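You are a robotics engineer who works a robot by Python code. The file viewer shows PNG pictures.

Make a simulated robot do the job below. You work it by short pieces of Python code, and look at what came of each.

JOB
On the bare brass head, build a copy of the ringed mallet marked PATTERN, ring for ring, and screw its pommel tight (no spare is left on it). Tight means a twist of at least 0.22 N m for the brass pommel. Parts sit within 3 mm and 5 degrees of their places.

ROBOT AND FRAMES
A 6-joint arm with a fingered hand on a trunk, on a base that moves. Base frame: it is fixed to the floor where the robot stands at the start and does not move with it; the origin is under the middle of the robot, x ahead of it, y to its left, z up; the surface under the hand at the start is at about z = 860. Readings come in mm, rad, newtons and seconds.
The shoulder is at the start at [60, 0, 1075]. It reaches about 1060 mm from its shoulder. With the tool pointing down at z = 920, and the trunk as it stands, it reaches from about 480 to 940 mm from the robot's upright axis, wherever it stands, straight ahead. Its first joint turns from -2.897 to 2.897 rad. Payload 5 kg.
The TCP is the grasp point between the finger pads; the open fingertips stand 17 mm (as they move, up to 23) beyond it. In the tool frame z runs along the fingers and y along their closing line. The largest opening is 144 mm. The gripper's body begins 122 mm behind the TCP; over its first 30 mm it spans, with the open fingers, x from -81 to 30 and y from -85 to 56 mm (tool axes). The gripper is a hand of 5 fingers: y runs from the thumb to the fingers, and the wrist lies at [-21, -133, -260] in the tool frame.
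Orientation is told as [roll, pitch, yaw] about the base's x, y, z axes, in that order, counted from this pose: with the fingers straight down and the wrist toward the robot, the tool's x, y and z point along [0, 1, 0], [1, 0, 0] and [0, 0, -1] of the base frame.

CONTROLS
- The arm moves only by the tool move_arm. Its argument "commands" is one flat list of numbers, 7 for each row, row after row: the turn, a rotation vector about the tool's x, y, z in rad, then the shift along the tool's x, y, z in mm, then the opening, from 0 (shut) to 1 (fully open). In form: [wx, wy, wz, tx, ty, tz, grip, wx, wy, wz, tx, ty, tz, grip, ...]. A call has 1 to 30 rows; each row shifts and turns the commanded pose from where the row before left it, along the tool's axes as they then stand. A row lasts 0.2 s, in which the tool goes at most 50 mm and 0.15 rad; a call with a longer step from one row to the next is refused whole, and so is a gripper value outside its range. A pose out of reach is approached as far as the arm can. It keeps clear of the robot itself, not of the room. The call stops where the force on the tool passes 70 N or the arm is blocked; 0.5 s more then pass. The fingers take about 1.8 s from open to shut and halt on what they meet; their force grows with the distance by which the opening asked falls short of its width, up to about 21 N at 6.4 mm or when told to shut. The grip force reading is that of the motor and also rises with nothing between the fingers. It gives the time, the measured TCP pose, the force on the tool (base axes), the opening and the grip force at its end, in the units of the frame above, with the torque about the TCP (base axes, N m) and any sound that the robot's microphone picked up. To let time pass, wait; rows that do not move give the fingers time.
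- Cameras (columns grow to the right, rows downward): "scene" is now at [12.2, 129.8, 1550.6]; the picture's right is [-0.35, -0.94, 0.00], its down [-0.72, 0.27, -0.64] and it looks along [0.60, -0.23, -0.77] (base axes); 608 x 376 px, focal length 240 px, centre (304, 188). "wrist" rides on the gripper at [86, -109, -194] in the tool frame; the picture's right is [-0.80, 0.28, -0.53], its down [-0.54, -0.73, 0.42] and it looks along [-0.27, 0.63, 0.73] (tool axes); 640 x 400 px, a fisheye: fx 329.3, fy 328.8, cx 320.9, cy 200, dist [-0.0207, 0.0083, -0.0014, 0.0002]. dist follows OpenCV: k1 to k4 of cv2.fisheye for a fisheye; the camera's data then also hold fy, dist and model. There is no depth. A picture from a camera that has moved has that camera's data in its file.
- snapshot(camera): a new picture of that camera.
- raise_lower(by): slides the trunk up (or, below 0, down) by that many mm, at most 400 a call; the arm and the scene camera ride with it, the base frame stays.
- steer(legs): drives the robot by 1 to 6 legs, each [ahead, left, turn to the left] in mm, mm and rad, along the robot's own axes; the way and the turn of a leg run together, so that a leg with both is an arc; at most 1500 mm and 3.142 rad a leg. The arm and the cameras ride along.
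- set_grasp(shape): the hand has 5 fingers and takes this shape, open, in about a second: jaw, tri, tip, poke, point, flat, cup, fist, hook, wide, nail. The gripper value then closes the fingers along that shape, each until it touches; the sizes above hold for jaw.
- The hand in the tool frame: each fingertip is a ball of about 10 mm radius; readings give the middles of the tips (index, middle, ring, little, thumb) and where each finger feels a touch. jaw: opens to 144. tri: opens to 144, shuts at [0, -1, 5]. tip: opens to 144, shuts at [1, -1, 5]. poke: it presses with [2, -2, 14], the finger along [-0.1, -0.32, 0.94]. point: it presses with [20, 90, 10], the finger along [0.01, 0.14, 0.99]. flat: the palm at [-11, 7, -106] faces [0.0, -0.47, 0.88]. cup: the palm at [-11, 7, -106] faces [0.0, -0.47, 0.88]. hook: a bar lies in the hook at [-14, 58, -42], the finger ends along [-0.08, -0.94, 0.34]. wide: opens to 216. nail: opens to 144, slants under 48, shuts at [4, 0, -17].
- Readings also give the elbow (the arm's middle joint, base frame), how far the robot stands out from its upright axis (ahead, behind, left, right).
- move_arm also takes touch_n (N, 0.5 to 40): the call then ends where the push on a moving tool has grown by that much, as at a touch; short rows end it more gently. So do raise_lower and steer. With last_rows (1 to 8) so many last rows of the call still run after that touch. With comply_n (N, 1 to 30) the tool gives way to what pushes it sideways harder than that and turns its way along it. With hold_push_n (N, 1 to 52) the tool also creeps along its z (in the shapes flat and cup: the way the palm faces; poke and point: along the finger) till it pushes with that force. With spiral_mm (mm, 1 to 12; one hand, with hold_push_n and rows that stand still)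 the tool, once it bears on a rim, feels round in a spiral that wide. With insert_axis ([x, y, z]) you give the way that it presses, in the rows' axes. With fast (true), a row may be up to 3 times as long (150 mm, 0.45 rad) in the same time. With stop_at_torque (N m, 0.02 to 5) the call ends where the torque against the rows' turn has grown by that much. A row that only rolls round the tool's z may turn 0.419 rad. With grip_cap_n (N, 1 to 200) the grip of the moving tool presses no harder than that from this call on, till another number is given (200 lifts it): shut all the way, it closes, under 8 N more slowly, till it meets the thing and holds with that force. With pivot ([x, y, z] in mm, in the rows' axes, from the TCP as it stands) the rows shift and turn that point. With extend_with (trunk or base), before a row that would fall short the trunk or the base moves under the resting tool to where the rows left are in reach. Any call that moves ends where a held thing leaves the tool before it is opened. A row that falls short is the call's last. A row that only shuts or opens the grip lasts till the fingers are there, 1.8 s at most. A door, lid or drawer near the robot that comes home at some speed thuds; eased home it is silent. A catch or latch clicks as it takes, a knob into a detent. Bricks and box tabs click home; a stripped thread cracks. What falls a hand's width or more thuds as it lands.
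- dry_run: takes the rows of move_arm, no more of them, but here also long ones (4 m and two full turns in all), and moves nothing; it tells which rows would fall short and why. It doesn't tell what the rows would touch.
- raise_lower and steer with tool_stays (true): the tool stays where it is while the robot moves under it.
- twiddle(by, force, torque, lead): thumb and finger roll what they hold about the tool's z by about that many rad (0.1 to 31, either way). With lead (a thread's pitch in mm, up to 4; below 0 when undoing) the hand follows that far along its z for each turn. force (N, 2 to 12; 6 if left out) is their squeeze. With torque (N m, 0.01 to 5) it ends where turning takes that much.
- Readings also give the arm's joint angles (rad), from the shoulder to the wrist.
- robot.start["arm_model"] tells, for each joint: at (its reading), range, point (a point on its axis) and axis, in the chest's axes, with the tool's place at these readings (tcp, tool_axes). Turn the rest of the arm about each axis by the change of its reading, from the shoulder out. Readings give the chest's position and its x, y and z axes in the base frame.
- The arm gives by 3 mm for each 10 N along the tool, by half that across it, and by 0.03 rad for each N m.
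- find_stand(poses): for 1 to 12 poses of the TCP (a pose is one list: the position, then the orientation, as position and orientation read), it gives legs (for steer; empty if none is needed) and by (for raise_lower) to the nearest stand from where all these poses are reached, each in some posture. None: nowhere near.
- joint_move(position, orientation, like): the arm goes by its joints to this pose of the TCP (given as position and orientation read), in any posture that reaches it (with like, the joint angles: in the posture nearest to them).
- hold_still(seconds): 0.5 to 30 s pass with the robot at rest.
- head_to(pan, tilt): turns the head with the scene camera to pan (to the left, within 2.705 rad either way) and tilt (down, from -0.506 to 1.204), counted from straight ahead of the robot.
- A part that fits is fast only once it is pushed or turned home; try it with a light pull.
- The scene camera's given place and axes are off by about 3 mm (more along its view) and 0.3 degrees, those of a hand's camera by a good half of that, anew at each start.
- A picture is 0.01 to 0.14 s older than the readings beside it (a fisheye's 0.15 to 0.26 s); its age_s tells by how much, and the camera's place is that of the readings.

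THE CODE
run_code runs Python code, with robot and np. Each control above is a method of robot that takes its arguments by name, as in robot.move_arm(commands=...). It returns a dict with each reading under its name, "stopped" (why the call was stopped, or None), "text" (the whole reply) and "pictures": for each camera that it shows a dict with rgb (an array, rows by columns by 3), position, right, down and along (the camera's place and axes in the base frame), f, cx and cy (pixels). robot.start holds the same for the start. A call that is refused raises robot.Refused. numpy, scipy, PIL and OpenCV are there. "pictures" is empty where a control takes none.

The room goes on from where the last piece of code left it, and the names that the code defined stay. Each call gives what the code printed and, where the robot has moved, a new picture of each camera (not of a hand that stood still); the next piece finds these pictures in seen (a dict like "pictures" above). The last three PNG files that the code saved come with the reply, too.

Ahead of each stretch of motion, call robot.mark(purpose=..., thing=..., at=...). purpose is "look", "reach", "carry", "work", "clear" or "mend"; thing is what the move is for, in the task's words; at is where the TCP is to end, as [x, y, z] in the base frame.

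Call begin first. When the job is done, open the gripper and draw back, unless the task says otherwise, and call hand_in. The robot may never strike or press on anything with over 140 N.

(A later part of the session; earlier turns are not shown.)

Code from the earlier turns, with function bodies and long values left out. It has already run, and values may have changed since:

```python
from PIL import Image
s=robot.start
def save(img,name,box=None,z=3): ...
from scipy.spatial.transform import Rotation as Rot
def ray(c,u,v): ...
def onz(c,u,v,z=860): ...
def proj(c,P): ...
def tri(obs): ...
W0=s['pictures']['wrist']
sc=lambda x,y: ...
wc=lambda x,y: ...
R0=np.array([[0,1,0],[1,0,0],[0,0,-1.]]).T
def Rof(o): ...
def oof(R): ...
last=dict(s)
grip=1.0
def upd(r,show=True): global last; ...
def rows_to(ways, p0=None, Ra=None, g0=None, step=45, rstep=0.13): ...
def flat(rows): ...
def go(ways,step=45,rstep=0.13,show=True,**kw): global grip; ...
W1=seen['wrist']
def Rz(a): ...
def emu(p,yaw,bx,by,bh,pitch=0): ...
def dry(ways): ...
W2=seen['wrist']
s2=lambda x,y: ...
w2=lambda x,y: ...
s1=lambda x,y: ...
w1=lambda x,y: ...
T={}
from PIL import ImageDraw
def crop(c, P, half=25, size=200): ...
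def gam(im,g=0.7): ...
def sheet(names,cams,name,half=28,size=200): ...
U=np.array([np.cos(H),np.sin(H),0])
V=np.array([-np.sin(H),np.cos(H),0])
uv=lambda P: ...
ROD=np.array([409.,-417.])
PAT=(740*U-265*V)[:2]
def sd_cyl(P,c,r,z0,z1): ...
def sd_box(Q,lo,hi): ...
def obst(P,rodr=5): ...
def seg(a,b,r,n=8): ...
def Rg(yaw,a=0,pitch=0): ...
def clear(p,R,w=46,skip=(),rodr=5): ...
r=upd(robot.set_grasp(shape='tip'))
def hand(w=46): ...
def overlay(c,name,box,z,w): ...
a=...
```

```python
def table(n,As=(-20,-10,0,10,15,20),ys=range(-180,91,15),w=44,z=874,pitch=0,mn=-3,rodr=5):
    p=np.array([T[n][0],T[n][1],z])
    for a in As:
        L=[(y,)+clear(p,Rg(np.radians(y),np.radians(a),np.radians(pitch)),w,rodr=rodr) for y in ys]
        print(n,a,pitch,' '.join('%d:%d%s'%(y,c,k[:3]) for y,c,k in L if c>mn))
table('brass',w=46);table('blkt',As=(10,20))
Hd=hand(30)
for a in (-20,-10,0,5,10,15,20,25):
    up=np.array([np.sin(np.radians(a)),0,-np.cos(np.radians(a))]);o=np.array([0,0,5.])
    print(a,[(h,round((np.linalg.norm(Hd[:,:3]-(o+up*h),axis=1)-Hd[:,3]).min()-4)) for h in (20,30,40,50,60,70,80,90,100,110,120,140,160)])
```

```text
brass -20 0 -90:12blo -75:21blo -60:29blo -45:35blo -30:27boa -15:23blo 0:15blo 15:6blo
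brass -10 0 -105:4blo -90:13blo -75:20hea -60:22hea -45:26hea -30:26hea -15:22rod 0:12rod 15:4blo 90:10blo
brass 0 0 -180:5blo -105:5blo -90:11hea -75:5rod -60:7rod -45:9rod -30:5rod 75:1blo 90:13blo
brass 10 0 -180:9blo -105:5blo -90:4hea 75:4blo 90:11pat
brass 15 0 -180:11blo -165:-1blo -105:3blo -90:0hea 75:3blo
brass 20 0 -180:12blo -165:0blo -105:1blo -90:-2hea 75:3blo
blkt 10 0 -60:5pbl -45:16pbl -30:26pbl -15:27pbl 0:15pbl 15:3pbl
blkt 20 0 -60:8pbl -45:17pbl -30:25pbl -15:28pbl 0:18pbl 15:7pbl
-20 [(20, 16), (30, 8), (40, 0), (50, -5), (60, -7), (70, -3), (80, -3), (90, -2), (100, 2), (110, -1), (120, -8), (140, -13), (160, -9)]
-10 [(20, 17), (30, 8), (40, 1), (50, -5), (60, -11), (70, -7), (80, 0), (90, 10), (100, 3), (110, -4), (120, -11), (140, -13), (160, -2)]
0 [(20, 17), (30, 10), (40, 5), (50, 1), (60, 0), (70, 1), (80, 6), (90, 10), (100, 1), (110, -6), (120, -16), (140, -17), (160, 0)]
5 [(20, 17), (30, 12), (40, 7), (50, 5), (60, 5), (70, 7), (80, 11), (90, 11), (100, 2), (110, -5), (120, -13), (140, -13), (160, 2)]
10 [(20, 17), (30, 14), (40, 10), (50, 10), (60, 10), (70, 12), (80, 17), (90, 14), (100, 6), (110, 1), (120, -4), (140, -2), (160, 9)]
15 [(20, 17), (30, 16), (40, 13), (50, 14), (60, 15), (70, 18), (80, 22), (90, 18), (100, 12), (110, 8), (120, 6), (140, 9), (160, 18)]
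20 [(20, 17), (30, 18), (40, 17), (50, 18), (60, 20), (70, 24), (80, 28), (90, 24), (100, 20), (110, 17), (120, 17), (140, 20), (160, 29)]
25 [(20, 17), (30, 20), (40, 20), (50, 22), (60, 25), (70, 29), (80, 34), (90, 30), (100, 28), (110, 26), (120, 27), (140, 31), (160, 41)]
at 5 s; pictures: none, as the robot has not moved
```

```python
from scipy.interpolate import PchipInterpolator
D=np.radians
def ang(R):
    # yaw, lean (deg) of R=Rz(yaw) R0 Ry(a)
    y=R[:,1];yaw=np.arctan2(y[1],y[0]);a=np.arctan2(R[2,0],-R[2,2]);return np.degrees(yaw),np.degrees(a)
CMD=None
def cur(): return np.array(last['position'],float),Rof(last['orientation'])
def plan(ways,step=42,rstep=0.135,start=None):
    # ways: (x,y,z,yaw,lean,grip); smooth path through them
    p,R=cur() if start is None else start
    y,a=ang(R);y+=360*np.round((ways[0][3]-y)/360)
    K=np.array([[*p,y,a,grip]]+[list(w) for w in ways],float)
    cost=lambda d:np.maximum(np.linalg.norm(d[:,:3],axis=1)/step,np.linalg.norm(D(d[:,3:5]),axis=1)/rstep)
    t=np.r_[0,np.cumsum(np.maximum(cost(np.diff(K,axis=0)),0.3))]
    f=PchipInterpolator(t,K);tt=np.linspace(0,t[-1],600);Q=f(tt)
    sl=np.r_[0,np.cumsum(cost(np.diff(Q,axis=0))+1e-9)]
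    n=int(np.ceil(sl[-1]+0.5));w=np.ones(n)
    if n>2: w[-1]=0.5
    ss=np.cumsum(w)/w.sum()*sl[-1]
    Q=f(np.interp(ss,sl,tt))
    return [(q[:3],Rg(D(q[3]),D(q[4])),float(np.clip(q[5],0,1))) for q in Q]
def torows(poses,start=None):
    p,R=cur() if start is None else start;rows=[]
    for q,Q,g in poses:
        rows.append(list(Rot.from_matrix(R.T@Q).as_rotvec())+list(R.T@(q-p))+[g]);p,R=q,Q
    return rows
def check(poses,skip=(),rodr=5,verbose=True):
    p,R=cur();out=[]
    for q,Q,g in poses:
        c=min(clear(p+(q-p)*t,R@Rot.from_rotvec(Rot.from_matrix(R.T@Q).as_rotvec()*t).as_matrix(),g*144,skip,rodr) for t in(.33,.66,1));out.append('%d%s'%(c[0],c[1][:3]));p,R=q,Q
    print(len(poses),'rows',' '.join(out))
    txt=robot.dry_run(commands=flat(torows(poses)[:30]))['text'].split('\n')[0];print(txt);return txt.startswith('every')
def run(poses,show=True,**kw):
    global grip,CMD
    rows=torows(poses)
    for i in range(0,len(rows),30):
        r=robot.move_arm(commands=flat(rows[i:i+30]),**kw);upd(r,show)
        grip=rows[min(i+29,len(rows)-1)][6]
        if r['stopped']: break
    CMD=poses[-1][:2]
    if show: print('aim',np.round(poses[-1][0],1),'ang',np.round(ang(cur()[1]),1),'tips',r['fingertips'][0],r['fingertips'][4],[l for l in r['text'].split('\n') if any(k in l for k in('touch','sound','reach','feel','heard'))])
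    return r
P1=plan([(440,-285,1120,-150,12,0.45),(475,-320,1030,-180,20,0.34),(480,-345,930,-180,20,0.34)])
check(P1)
print(robot.dry_run(commands=flat(torows(P1)))['text'])
```

```text
20 rows 145rod 135rod 125rod 117rod 110rod 105rod 101rod 98rod 97rod 97rod 98rod 99rod 101rod 100rod 97rod 92rod 84rod 73rod 51blo 33blo
every row is in reach
every row is in reach
fingertips at the last pose, as now bent (base frame): [[405.0, -349.0, 925.0], [486.0, -313.0, 982.0], [491.0, -286.0, 989.0], [494.0, -269.0, 989.0], [564.0, -347.0, 927.0]]
at 5 s; pictures: scene, wrist
```

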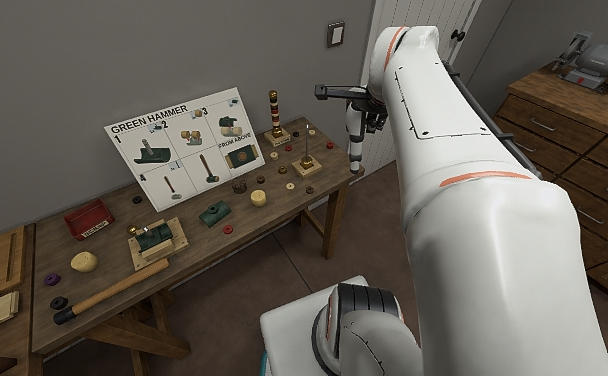

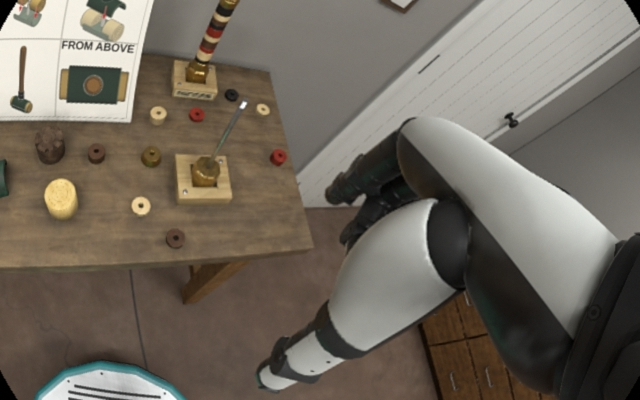

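```python
def camtool(c,rd):
    R=Rof(rd['orientation']);p=np.array(rd['position'])
    return R.T@(c['position']-p),R.T@np.array([c['right'],c['down'],c['along']]).T
CT,CR=camtool(W0,s)
def virt(p,R):
    c=dict(W0);M=R@CR;c.update(position=p+R@CT,right=M[:,0],down=M[:,1],along=M[:,2]);return c
for i in range(5,20,2):
    c=virt(*P1[i][:2]);print(i,P1[i][0],np.round(ang(P1[i][1])),proj(c,[[*PAT,920],[*PAT,1080],[*ROD,1073],[*ROD,916]]).round().tolist())
robot.mark(purpose='reach',thing='brass ferrule ring',at=[480,-352,874])
r=run(P1[:9])
V3=dict(r['pictures']);print(V3.keys())
```

```text
5 [ 339.7 -292.4 1140.4] [-101.    4.] [[105.0, 131.0], [106.0, 48.0], [242.0, 158.0], [210.0, 220.0]]
7 [ 375.9 -287.5 1135.9] [-116.    6.] [[85.0, 167.0], [71.0, 84.0], [245.0, 165.0], [216.0, 228.0]]
9 [ 407.2 -285.4 1130. ] [-131.    9.] [[72.0, 207.0], [43.0, 129.0], [245.0, 167.0], [220.0, 232.0]]
11 [ 433.5 -285.  1122.4] [-146.   11.] [[67.0, 250.0], [23.0, 180.0], [240.0, 165.0], [221.0, 234.0]]
13 [ 453.1 -289.9 1106.1] [-161.   14.] [[69.0, 298.0], [9.0, 239.0], [230.0, 162.0], [219.0, 237.0]]
15 [ 468.2 -306.5 1066.7] [-175.   19.] [[82.0, 350.0], [0.0, 303.0], [225.0, 151.0], [222.0, 239.0]]
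17 [ 478.2 -331.   990.2] [-180.   20.] [[81.0, 363.0], [-44.0, 298.0], [254.0, 85.0], [241.0, 212.0]]
19 [ 480. -345.  930.] [-180.   20.] [[62.0, 357.0], [-121.0, 244.0], [289.0, 10.0], [259.0, 179.0]]
{'stopped': None, 't': 7.9, 'position': [393.3, -285.7, 1131.6], 'orientation': [0.128, -0.001, -2.151], 'force': [-0.4, 0.5, -0.5], 'torque': [0.05, 0.0, -0.03], 'gripper_width': 74.0, 'gripper_force': 0.1}
aim [ 392.2 -286.2 1133.2] ang [-123.2    7.3] tips [-0.8, 44.8, 6.6] [0.3, -48.8, 4.3] []
dict_keys([])
at 8 s; pictures: scene, wrist
```

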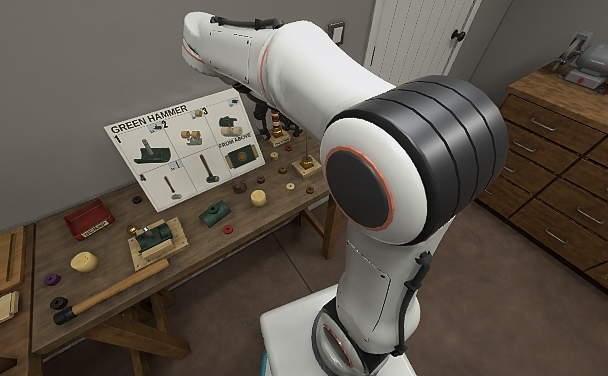

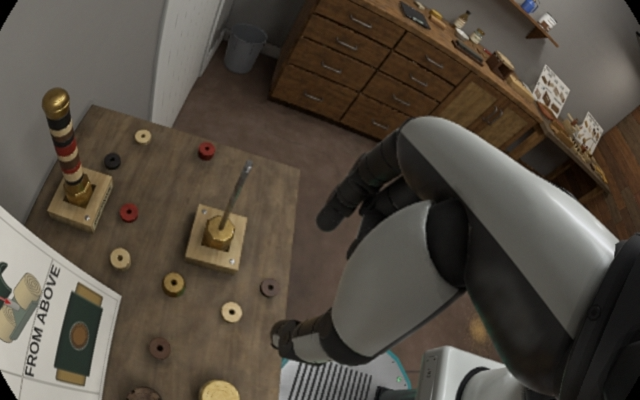

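```python
W3=seen['wrist']
save(gam(W3['rgb']),'a.png',(30,75,300,375),5)
Image.fromarray(np.hstack([gam(crop(c,[*PAT,1000],(35,110),420)) for c in (W2,W3)])).save('b.png')
```

```text
at 8 s; pictures: a.png, b.png
```

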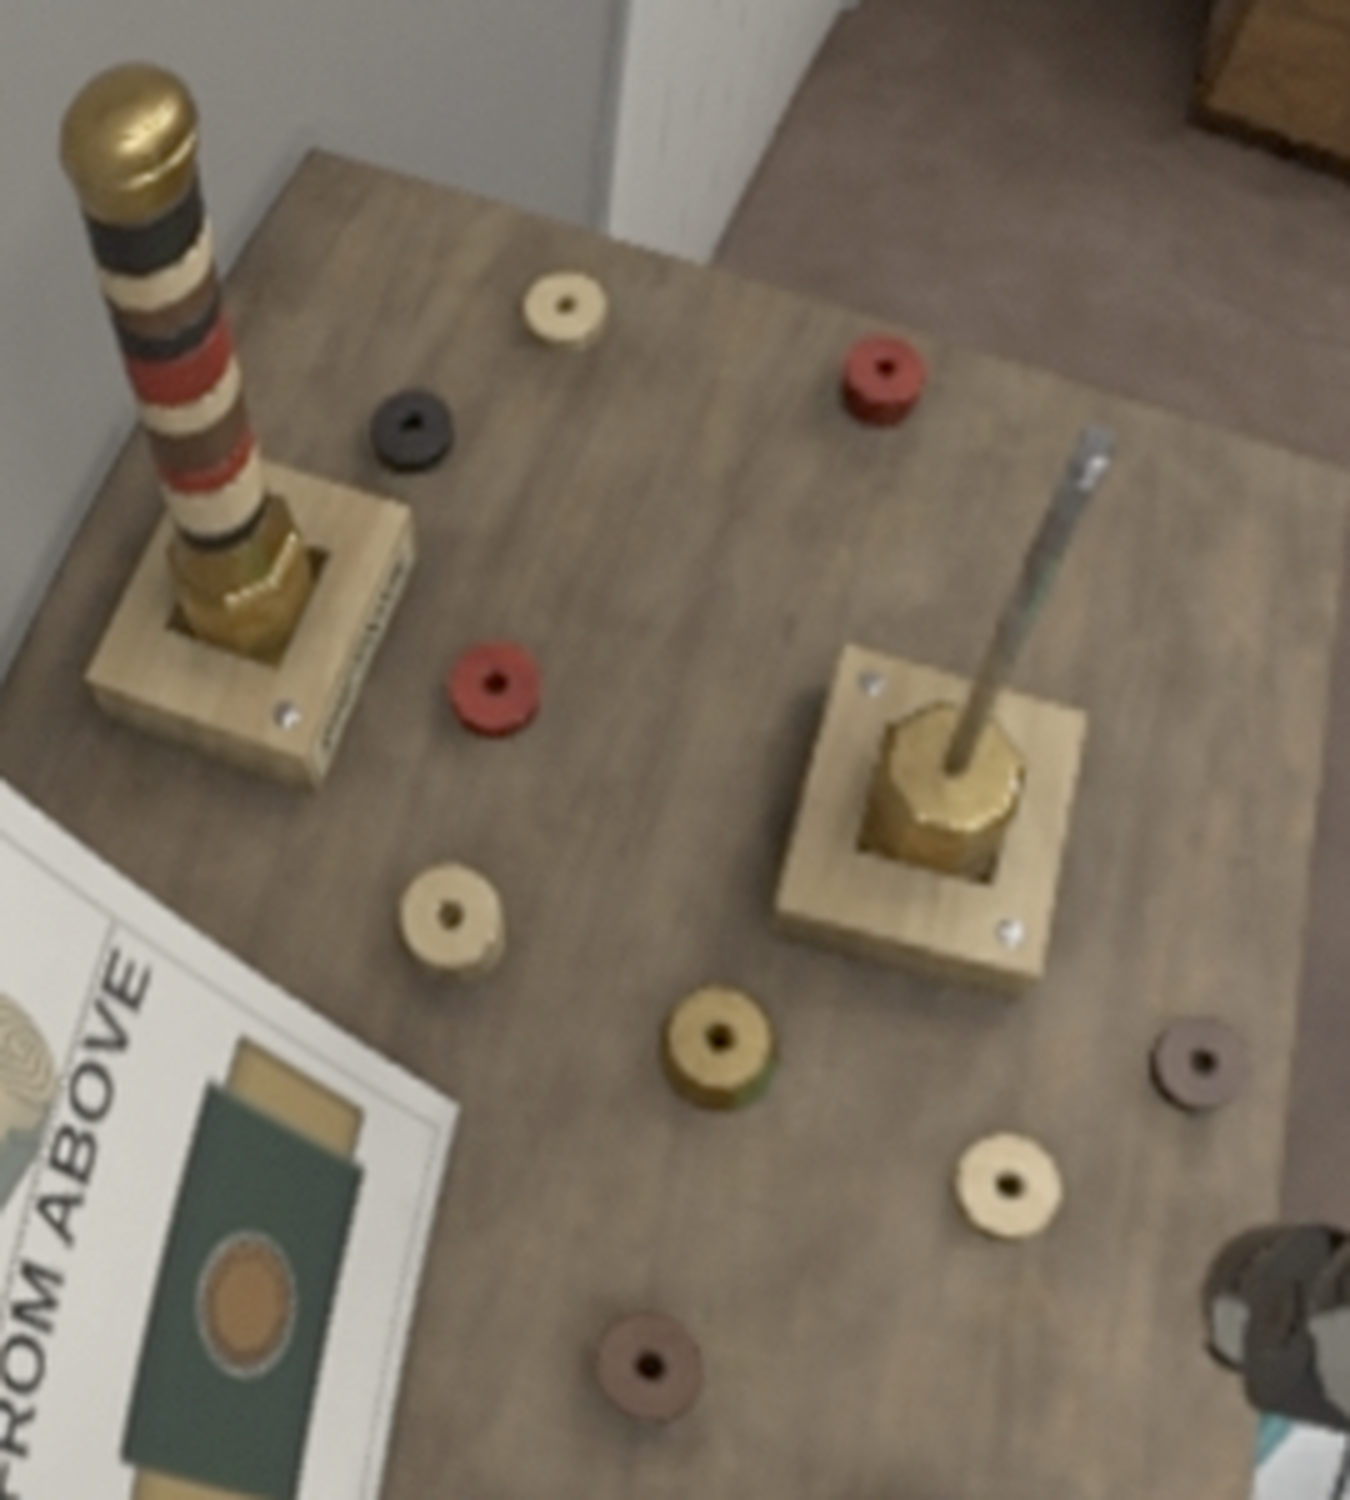

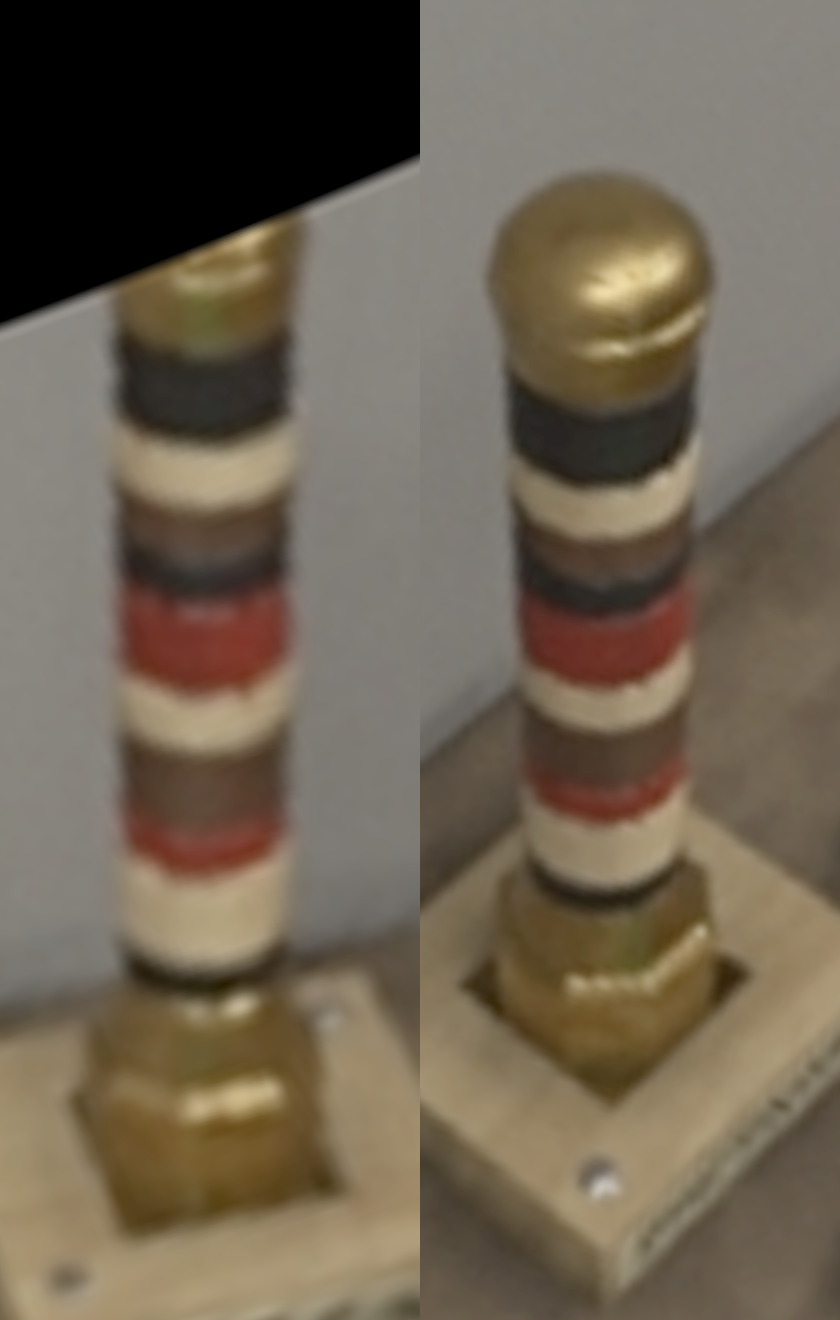

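```python
from scipy.optimize import least_squares
from scipy.ndimage import map_coordinates
w3=lambda x,y:(W3,30+x/5-.5,75+y/5-.5)
OBS={}
def add(n,*o): OBS.setdefault(n,[]).extend(o)
add('creamT',w2(154,624),w1(716,348),wc(1227,975),w3(451,914));add('redt',w2(368,627),wc(1270,1012),w3(496,682))
add('blkt',w2(560,516),w3(411,423));add('creamt2',w2(730,601),w3(566,304));add('redT',w2(822,851),w1(1122,718),w3(885,368))
add('brass',w2(119,846),w1(645,545),w3(719,1038));add('creamt1',w2(58,1132),w3(1009,1185));add('brownt',w2(249,1308),w1(625,968),w3(1203,1061))
add('brownT',w1(408,431),wc(1108,1001),w3(650,1365),(W2,96.3,152.3));add('rodtop',w2(627,548),w3(1098,437));add('rodbase',w2(428,915),w3(955,768))
add('screw',w2(301,1052),w3(1009,931));add('screw2',w2(495,886),w3(870,684));add('pscrew',w2(268,462),w3(287,715))
add('redB',wc(806,1021),(W1,138.7,290.2))
XM=np.zeros(6)
def corr(c,x=None,e=None):
    x=XM if x is None else x
    M=np.array([c['right'],c['down'],c['along']]).T;p=c['position']+M@x[:3];M=M@Rot.from_rotvec(x[3:]).as_matrix()
    if e is not None: p=p+e[:3];M=Rot.from_rotvec(e[3:]).as_matrix()@M
    d=dict(c);d.update(position=p,right=M[:,0],down=M[:,1],along=M[:,2]);return d
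def BA(verbose=True,sp=0.5,sr=0.0015):
    global XM,PT,EV
    ns=[n for n in OBS if len(OBS[n])>1];cams={}
    for n in ns:
        for o in OBS[n]: cams.setdefault(id(o[0]),o[0])
    ids=list(cams);P0=np.array([tri(OBS[n])[0] for n in ns])
    by={i:[(k,o[1],o[2]) for k,n in enumerate(ns) for o in OBS[n] if id(o[0])==i] for i in ids}
    def f(x):
        P=x[6+6*len(ids):].reshape(-1,3);r=[x[:3]/1.7,x[3:6]/0.003]
        for j,i in enumerate(ids):
            e=x[6+6*j:12+6*j];c=corr(cams[i],x[:6],e);b=np.array(by[i])
            r+=[e[:3]/sp,e[3:]/sr,((proj(c,P[b[:,0].astype(int)])-b[:,1:])/0.35).ravel()]
        return np.concatenate(r)
    x0=np.r_[np.zeros(6+6*len(ids)),P0.ravel()]
    so=least_squares(f,x0,x_scale='jac',loss='soft_l1');XM=so.x[:6]
    PT=dict(zip(ns,so.x[6+6*len(ids):].reshape(-1,3)));EV={i:so.x[6+6*j:12+6*j] for j,i in enumerate(ids)}
    if verbose:
        print('mount',XM[:3],np.degrees(XM[3:]).round(2).tolist(),'cost',round(so.cost,1),len(so.fun))
        print({n:PT[n].round(1).tolist() for n in ns})
def cc(c): return corr(c,None,EV.get(id(c)))
BA()
def profile(c,axis,r=14.5,z0=905,z1=1090):
    d=c['position'][:2]-axis;a0=np.arctan2(d[1],d[0]);zs=np.arange(z0,z1,0.25);acc=0
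    for da in np.linspace(-0.6,0.6,13):
        P=np.c_[np.full(len(zs),axis[0]+r*np.cos(a0+da)),np.full(len(zs),axis[1]+r*np.sin(a0+da)),zs];q=proj(c,P)
        acc=acc+np.stack([map_coordinates(c['rgb'][...,k].astype(float),[q[:,1],q[:,0]],order=1) for k in range(3)],1)
    return zs,acc/13
PAT=(PT['rodbase']+PT['pscrew']-PT['screw'])[:2];print(PAT)
from scipy.signal import find_peaks
for c in (W2,W3):
    zs,pr=profile(cc(c),PAT);from scipy.ndimage import gaussian_filter1d
    g=np.linalg.norm(gaussian_filter1d(pr,3,axis=0,order=1),axis=1);pk,_=find_peaks(g,height=0.6,distance=12)
    print([(zs[i],round(g[i],1)) for i in pk])
```

```text
mount [ 0.6  0.8 -0.1] [-0.08, 0.05, 0.24] cost 13.9 106
{'creamT': [558.0, -393.3, 873.6], 'redt': [544.8, -470.9, 866.6], 'blkt': [580.8, -567.1, 867.7], 'creamt2': [528.9, -620.8, 867.1], 'redT': [411.3, -590.8, 875.5], 'brass': [480.2, -355.1, 872.3], 'creamt1': [400.5, -306.8, 866.6], 'brownt': [333.2, -338.3, 867.0], 'brownT': [511.4, -264.6, 871.7], 'rodtop': [408.1, -419.3, 1073.3], 'rodbase': [408.8, -418.7, 915.1], 'screw': [392.5, -378.4, 885.7], 'screw2': [426.1, -460.4, 885.4], 'pscrew': [608.7, -449.2, 888.1], 'redB': [445.4, -43.2, 866.5]}
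[ 625.  -489.5]
[(np.float64(906.5), np.float64(5.1)), (np.float64(913.0), np.float64(5.6)), (np.float64(928.75), np.float64(3.1)), (np.float64(933.5), np.float64(6.5)), (np.float64(941.25), np.float64(7.5)), (np.float64(960.75), np.float64(6.2)), (np.float64(970.5), np.float64(1.4)), (np.float64(987.75), np.float64(7.2)), (np.float64(999.0), np.float64(6.8)), (np.float64(1013.25), np.float64(1.1)), (np.float64(1017.0), np.float64(3.2)), (np.float64(1024.5), np.float64(1.9)), (np.float64(1035.75), np.float64(7.9)), (np.float64(1046.5), np.float64(9.8)), (np.float64(1063.25), np.float64(2.8)), (np.float64(1074.0), np.float64(3.9)), (np.float64(1077.5), np.float64(5.4)), (np.float64(1082.25), np.float64(7.9))]
[(np.float64(906.75), np.float64(2.5)), (np.float64(912.75), np.float64(4.5)), (np.float64(935.5), np.float64(2.7)), (np.float64(943.75), np.float64(6.9)), (np.float64(962.75), np.float64(5.5)), (np.float64(969.5), np.float64(0.7)), (np.float64(973.0), np.float64(1.4)), (np.float64(989.75), np.float64(6.6)), (np.float64(1000.25), np.float64(6.4)), (np.float64(1018.5), np.float64(2.8)), (np.float64(1026.25), np.float64(2.1)), (np.float64(1037.25), np.float64(7.7)), (np.float64(1048.25), np.float64(9.5)), (np.float64(1064.5), np.float64(2.8)), (np.float64(1075.5), np.float64(6.1)), (np.float64(1078.5), np.float64(5.5)), (np.float64(1086.0), np.float64(7.0)), (np.float64(1089.25), np.float64(0.6))]
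at 8 s; pictures: none, as the robot has not moved
```

```python
ROD=PT['rodtop'][:2].copy();PAT=np.array([621.,-486.5])
P=plan([(450,-292,1095,-160,14,0.42),(477,-328,1010,-180,20,0.35),(480,-353,915,-180,20,0.35)])
if check(P): r=run(P)
```

```text
11 rows 98rod 98rod 97rod 97rod 97rod 94rod 89rod 80rod 68rod 34blo 17blo
every row is in reach
{'stopped': None, 't': 10.7, 'position': [480.1, -356.6, 914.6], 'orientation': [0.351, 0.001, 3.139], 'force': [0.4, 0.0, -0.5], 'torque': [-0.01, -0.01, 0.01], 'gripper_width': 52.0, 'gripper_force': 0.1}
aim [ 480. -353.  915.] ang [179.9  20.1] tips [0.7, 36.6, 5.7] [0.0, -34.9, 4.6] []
at 11 s; pictures: scene, wrist
```

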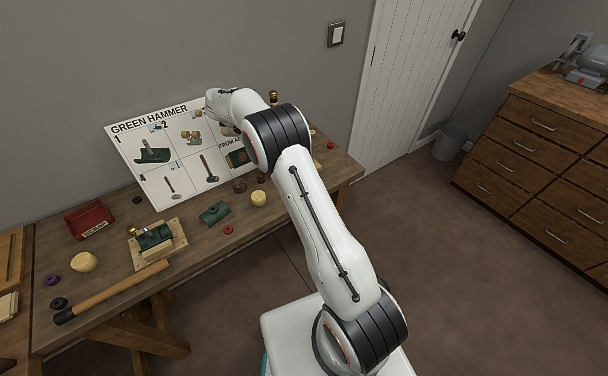

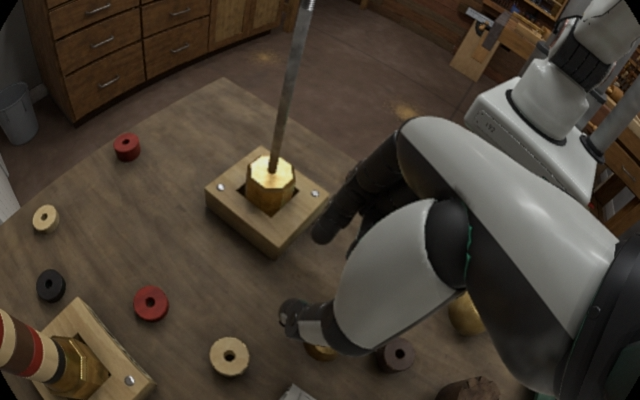

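```python
W4=seen['wrist'];print(r['text'])
def blob(c,u,v,rad=4):
    g=c['rgb'].astype(float).sum(2)
    for _ in range(4):
        y,x=np.mgrid[int(v)-rad-1:int(v)+rad+3,int(u)-rad-1:int(u)+rad+3];d=np.hypot(x-u,y-v);G=g[y,x]
        bg=np.median(G[(d>rad-1)&(d<rad+1)]);w=np.clip(bg-G,0,None)*(d<rad);w=np.clip(w-0.3*w.max(),0,None)
        u=(w*x).sum()/w.sum();v=(w*y).sum()/w.sum()
    return c,u,v
def marks(c,name,box,z,extra=()):
    im=Image.fromarray(gam(c['rgb'])).crop(box);im=im.resize((int(im.width*z),int(im.height*z)),Image.LANCZOS);d=ImageDraw.Draw(im)
    for p in list(PT.values())+list(extra):
        q=proj(cc(c),p)[0];x=(q[0]+.5-box[0])*z;y=(q[1]+.5-box[1])*z;d.line([x-4,y,x+4,y],fill=(0,255,0));d.line([x,y-4,x,y+4],fill=(0,255,0))
    im.save(name)
marks(W4,'a.png',(0,0,440,400),3.4)
```

```text
t: 10.7
position: [480.1, -356.6, 914.6]
orientation: [0.351, 0.001, 3.139]
force: [0.4, 0.0, -0.5]
torque: [-0.01, -0.01, 0.01]
gripper_width: 52.0
gripper_force: 0.1
shape: tip
fingertips: [[0.7, 36.6, 5.7], [-12.7, -6.1, -67.1], [-35.1, -9.8, -78.6], [-51.0, -12.9, -88.0], [0.0, -34.9, 4.6]]
joint angles: [-0.199, 0.82, 0.0, 1.175, -1.196, 2.084, 2.278]
elbow: [248.2, -109.3, 1287.8]
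joints allow a turn about the tool's z of: [0.873, -2.793]
trunk travel left (down, up): [-484.0, 106.0]
robot x, y, heading: [-70.2, 18.1, -0.555]
stands out: [795.0, 319.0, 319.0, 319.0]
chest position: [-70.4, 20.4, 1074.2]
chest axes: [[0.8497, -0.5273, -0.0015], [0.5273, 0.8497, -0.0007], [0.0017, -0.0002, 1.0]]
head pan, tilt: [-0.363, 0.876]
at 11 s; pictures: a.png
```

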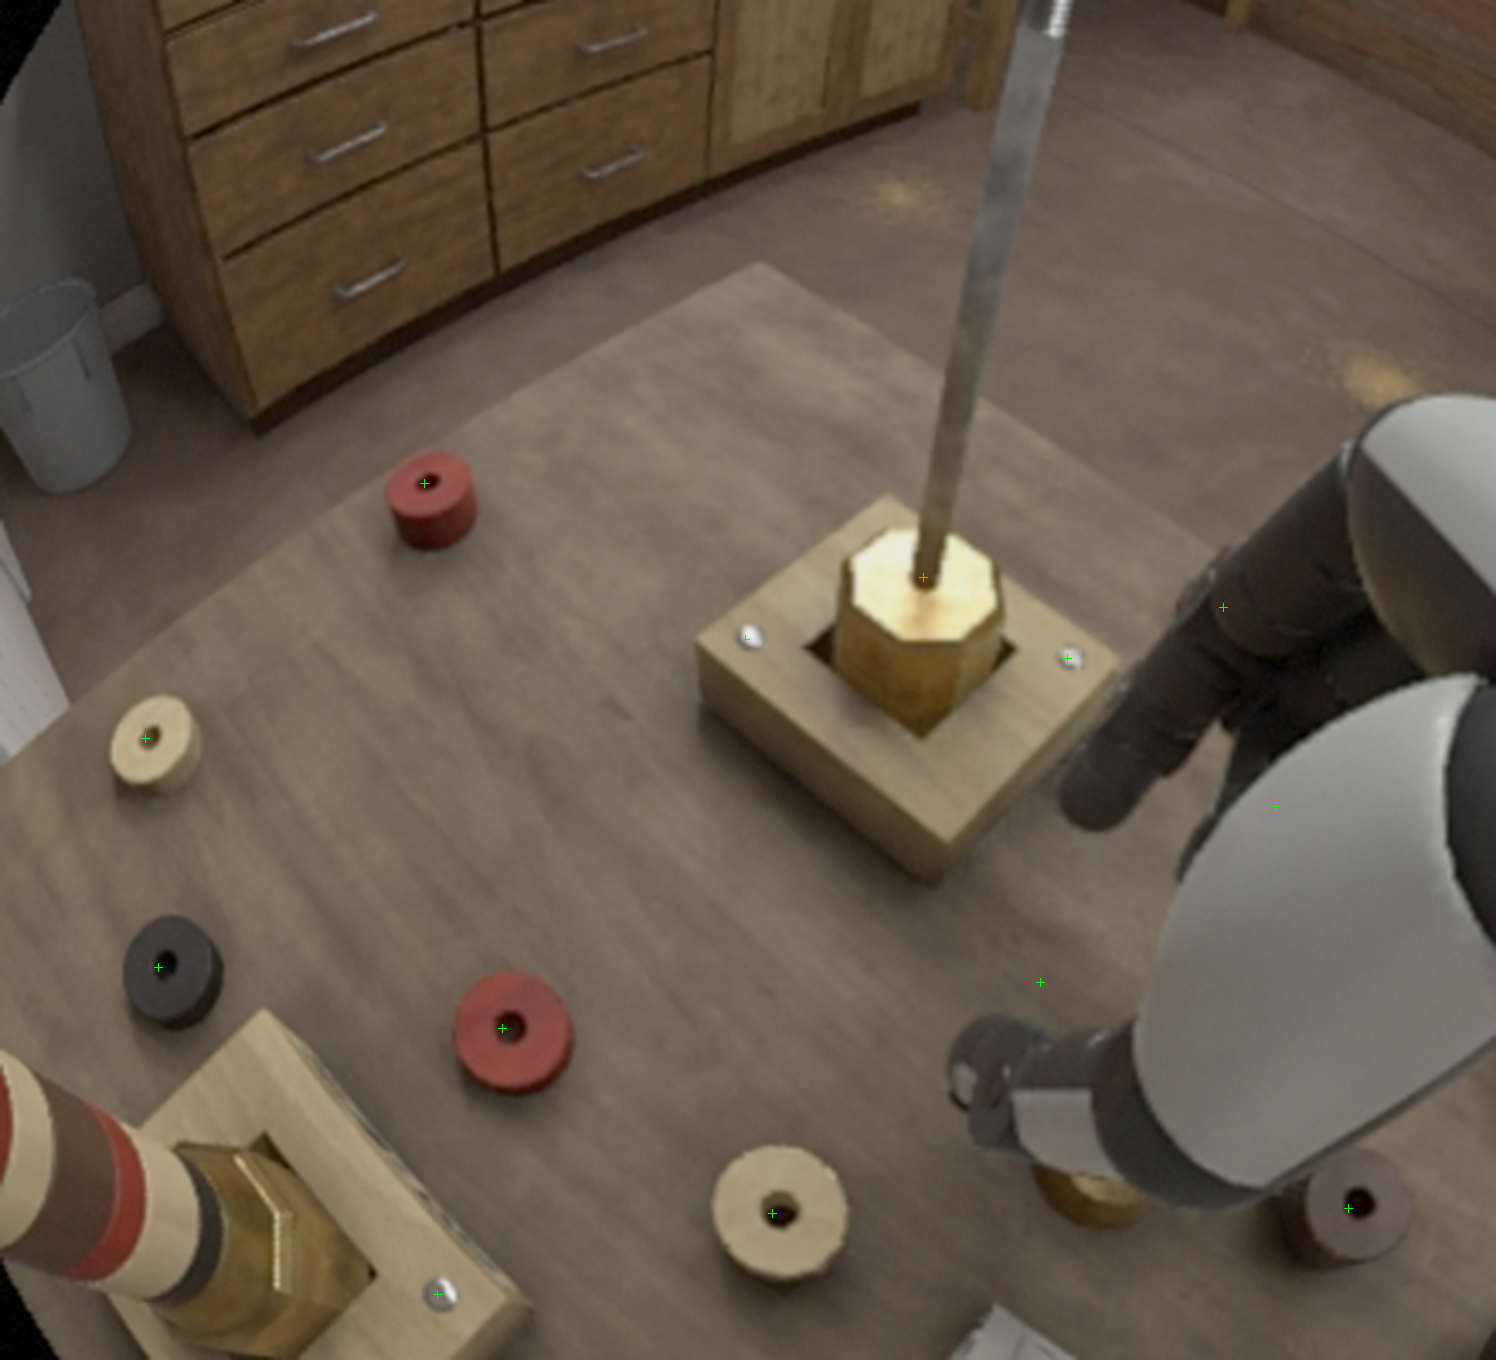

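```python
w4=lambda x,y:(W4,x/3.4-.5,y/3.4-.5)
for n,p in dict(redT=(429,481),creamt2=(151,737),blkt=(166,963),redt=(511,1026),creamT=(780,1209),brownT=(1359,1202),rodbase=(927,578),screw=(1071,657),screw2=(750,636),pscrew=(440,1293)).items(): add(n,w4(*p))
BA()
# replay the rows from the previous commanded pose
rd=dict(position=[393.3,-285.7,1131.6],orientation=[0.128,-0.001,-2.151])
rows=torows(P,start=(np.array(rd['position']),Rof(rd['orientation'])))
p,R=P1[8][0].copy(),P1[8][1].copy()
for w in rows: p=p+R@np.array(w[3:6]);R=R@Rot.from_rotvec(w[:3]).as_matrix()
print(p,np.round(oof(R),3).tolist(),last['position'],last['orientation'])
print(np.round(oof(P1[8][1]),3).tolist())
```

```text
mount [ 0.7  1.5 -0.2] [-0.07, 0.03, 0.22] cost 18.0 132
{'creamT': [557.2, -392.0, 874.2], 'redt': [544.2, -469.2, 867.0], 'blkt': [579.7, -565.0, 868.6], 'creamt2': [528.4, -619.4, 866.9], 'redT': [410.9, -589.6, 875.5], 'brass': [479.6, -354.1, 872.3], 'creamt1': [400.0, -305.9, 866.5], 'brownt': [332.7, -337.5, 867.0], 'brownT': [510.5, -263.2, 873.3], 'rodtop': [407.7, -418.6, 1072.9], 'rodbase': [408.5, -418.1, 914.0], 'screw': [392.1, -377.7, 885.2], 'screw2': [425.6, -459.7, 885.4], 'pscrew': [609.1, -449.2, 886.5], 'redB': [444.6, -42.7, 867.3]}
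[ 478.9 -353.4  916.5] [0.348, 0.0, 3.14] [480.1, -356.6, 914.6] [0.351, 0.001, 3.139]
[0.128, 0.0, -2.153]
at 11 s; pictures: none, as the robot has not moved
```

```python
PC=np.array([0.4,0.5,5.2])
def line(p1,R1,g=None,step=10):
    p,R=cur();p1=np.array(p1,float);rv=Rot.from_matrix(R.T@R1).as_rotvec();g=grip if g is None else g
    n=max(1,int(np.ceil(np.linalg.norm(p1-p)/step)),int(np.ceil(np.linalg.norm(rv)/0.13)))
    return [(p+(p1-p)*(i+1)/n,R@Rot.from_rotvec(rv*(i+1)/n).as_matrix(),grip+(g-grip)*(i+1)/n) for i in range(n)]
R=Rg(D(-180),D(20));C=np.array([479.6,-354.1,865.5])
Pp=line(C-R@PC,R,step=8);check(Pp)
r=run(Pp,touch_n=3)
print(r['text'])
```

```text
6 rows 11blo 10blo 11blo 11blo 10blo 11blo
every row is in reach
{'stopped': "stopped in row 6: the force on the tool changed by as much as was asked; the commanded pose now lies on the row's line, as far along as the tool got", 't': 13.4, 'position': [480.6, -349.5, 878.5], 'orientation': [0.348, 0.002, 3.139], 'force': [-0.4, 0.0, 0.0], 'torque': [0.02, -0.03, 0.0], 'gripper_width': 52.2, 'gripper_force': 0.0}
aim [ 480.1 -351.9  870.2] ang [179.9  19.9] tips [0.7, 36.6, 5.7] [1.3, -35.8, 3.8] ['touch: [-, -, -, -, [-8.3, -39.3, 16.4]]']
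t: 13.4
position: [480.6, -349.5, 878.5]
orientation: [0.348, 0.002, 3.139]
force: [-0.4, 0.0, 0.0]
torque: [0.02, -0.03, 0.0]
gripper_width: 52.2
gripper_force: 0.0
shape: tip
fingertips: [[0.7, 36.6, 5.7], [-12.7, -6.1, -67.1], [-35.1, -9.8, -78.6], [-51.0, -12.9, -88.0], [1.3, -35.8, 3.8]]
touch: [-, -, -, -, [-8.3, -39.3, 16.4]]
joint angles: [-0.208, 0.855, 0.0, 1.21, -1.138, 1.995, 2.365]
elbow: [258.9, -111.4, 1276.8]
joints allow a turn about the tool's z of: [0.873, -2.793]
trunk travel left (down, up): [-484.0, 106.0]
robot x, y, heading: [-70.2, 18.1, -0.555]
stands out: [792.0, 319.0, 319.0, 319.0]
chest position: [-70.3, 20.4, 1074.2]
chest axes: [[0.8497, -0.5273, -0.0015], [0.5273, 0.8497, -0.0007], [0.0017, -0.0002, 1.0]]
head pan, tilt: [-0.363, 0.876]
stopped in row 6: the force on the tool changed by as much as was asked; the commanded pose now lies on the row's line, as far along as the tool got
at 13 s; pictures: scene, wrist
```

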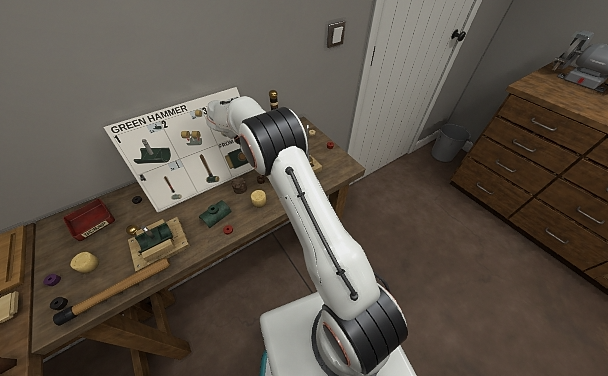

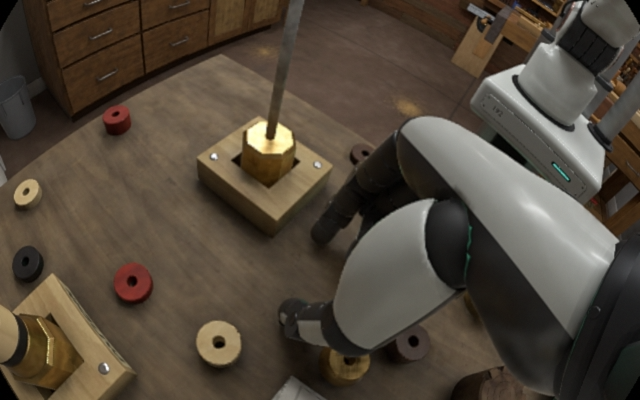

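```python
W5=seen['wrist']
marks(W5,'a.png',(200,200,480,400),5);marks(W4,'b.png',(200,200,480,400),5)
print(onz(cc(W5),349,359,872.5),onz(cc(W4),322,362,858))
R=cur()[1];print('touch pt',cur()[0]+R@np.array([-8.3,-39.3,16.4]),'thumb',cur()[0]+R@np.array(last['fingertips'][4]))
```

```text
[ 537.6 -305.9  872.5] [ 533.2 -321.5  858. ]
touch pt [ 519.9 -347.4  860.3] thumb [ 516.4 -352.1  875.4]
at 13 s; pictures: a.png, b.png
```

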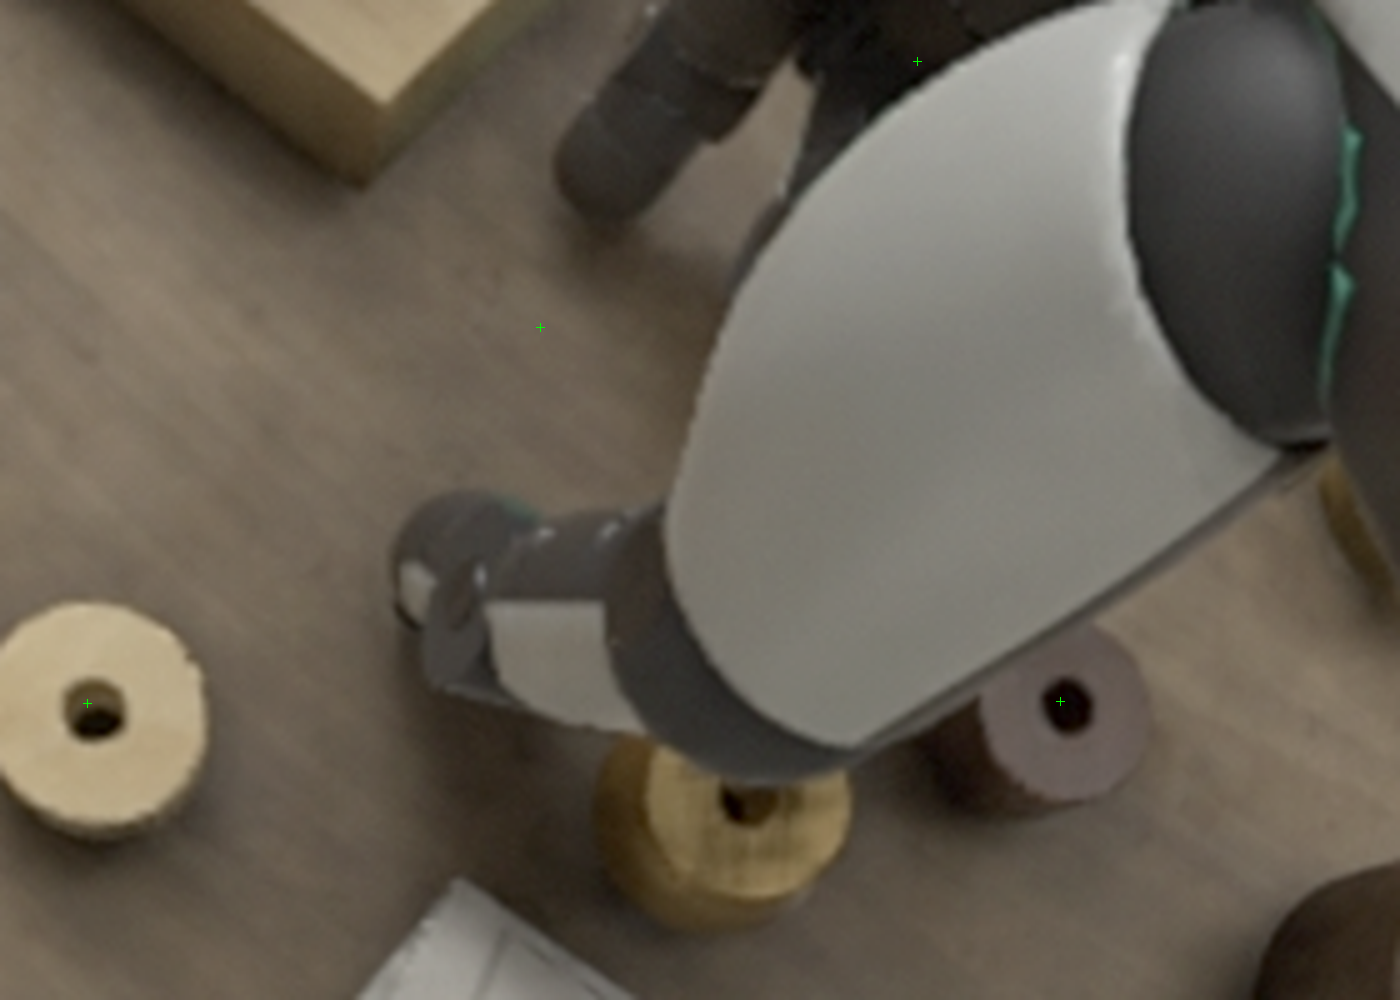

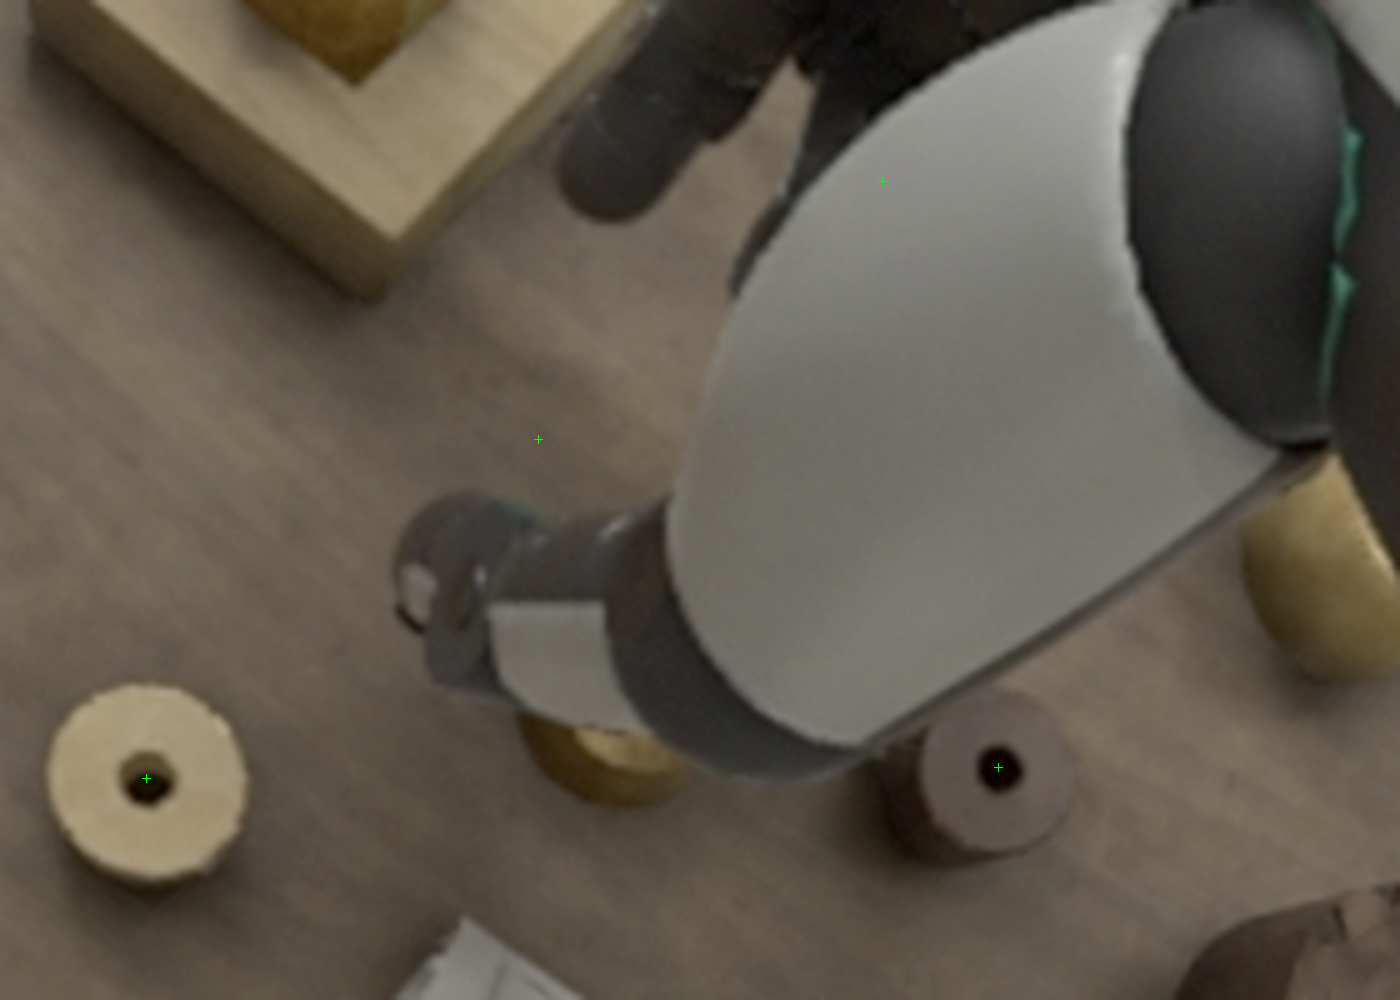

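```python
q=robot.snapshot(camera='wrist');print(q['text']);W6=q['pictures']['wrist']
marks(W6,'a.png',(0,0,520,400),2.8)
print(np.abs(W6['rgb'].astype(int)-W5['rgb'])[340:390,320:375].mean())
S6=robot.snapshot(camera='scene')['pictures']['scene'];save(gam(S6['rgb']),'b.png',(30,90,370,340),4)
```

```text
taken
0.831030303030303
at 13 s; pictures: a.png, b.png
```

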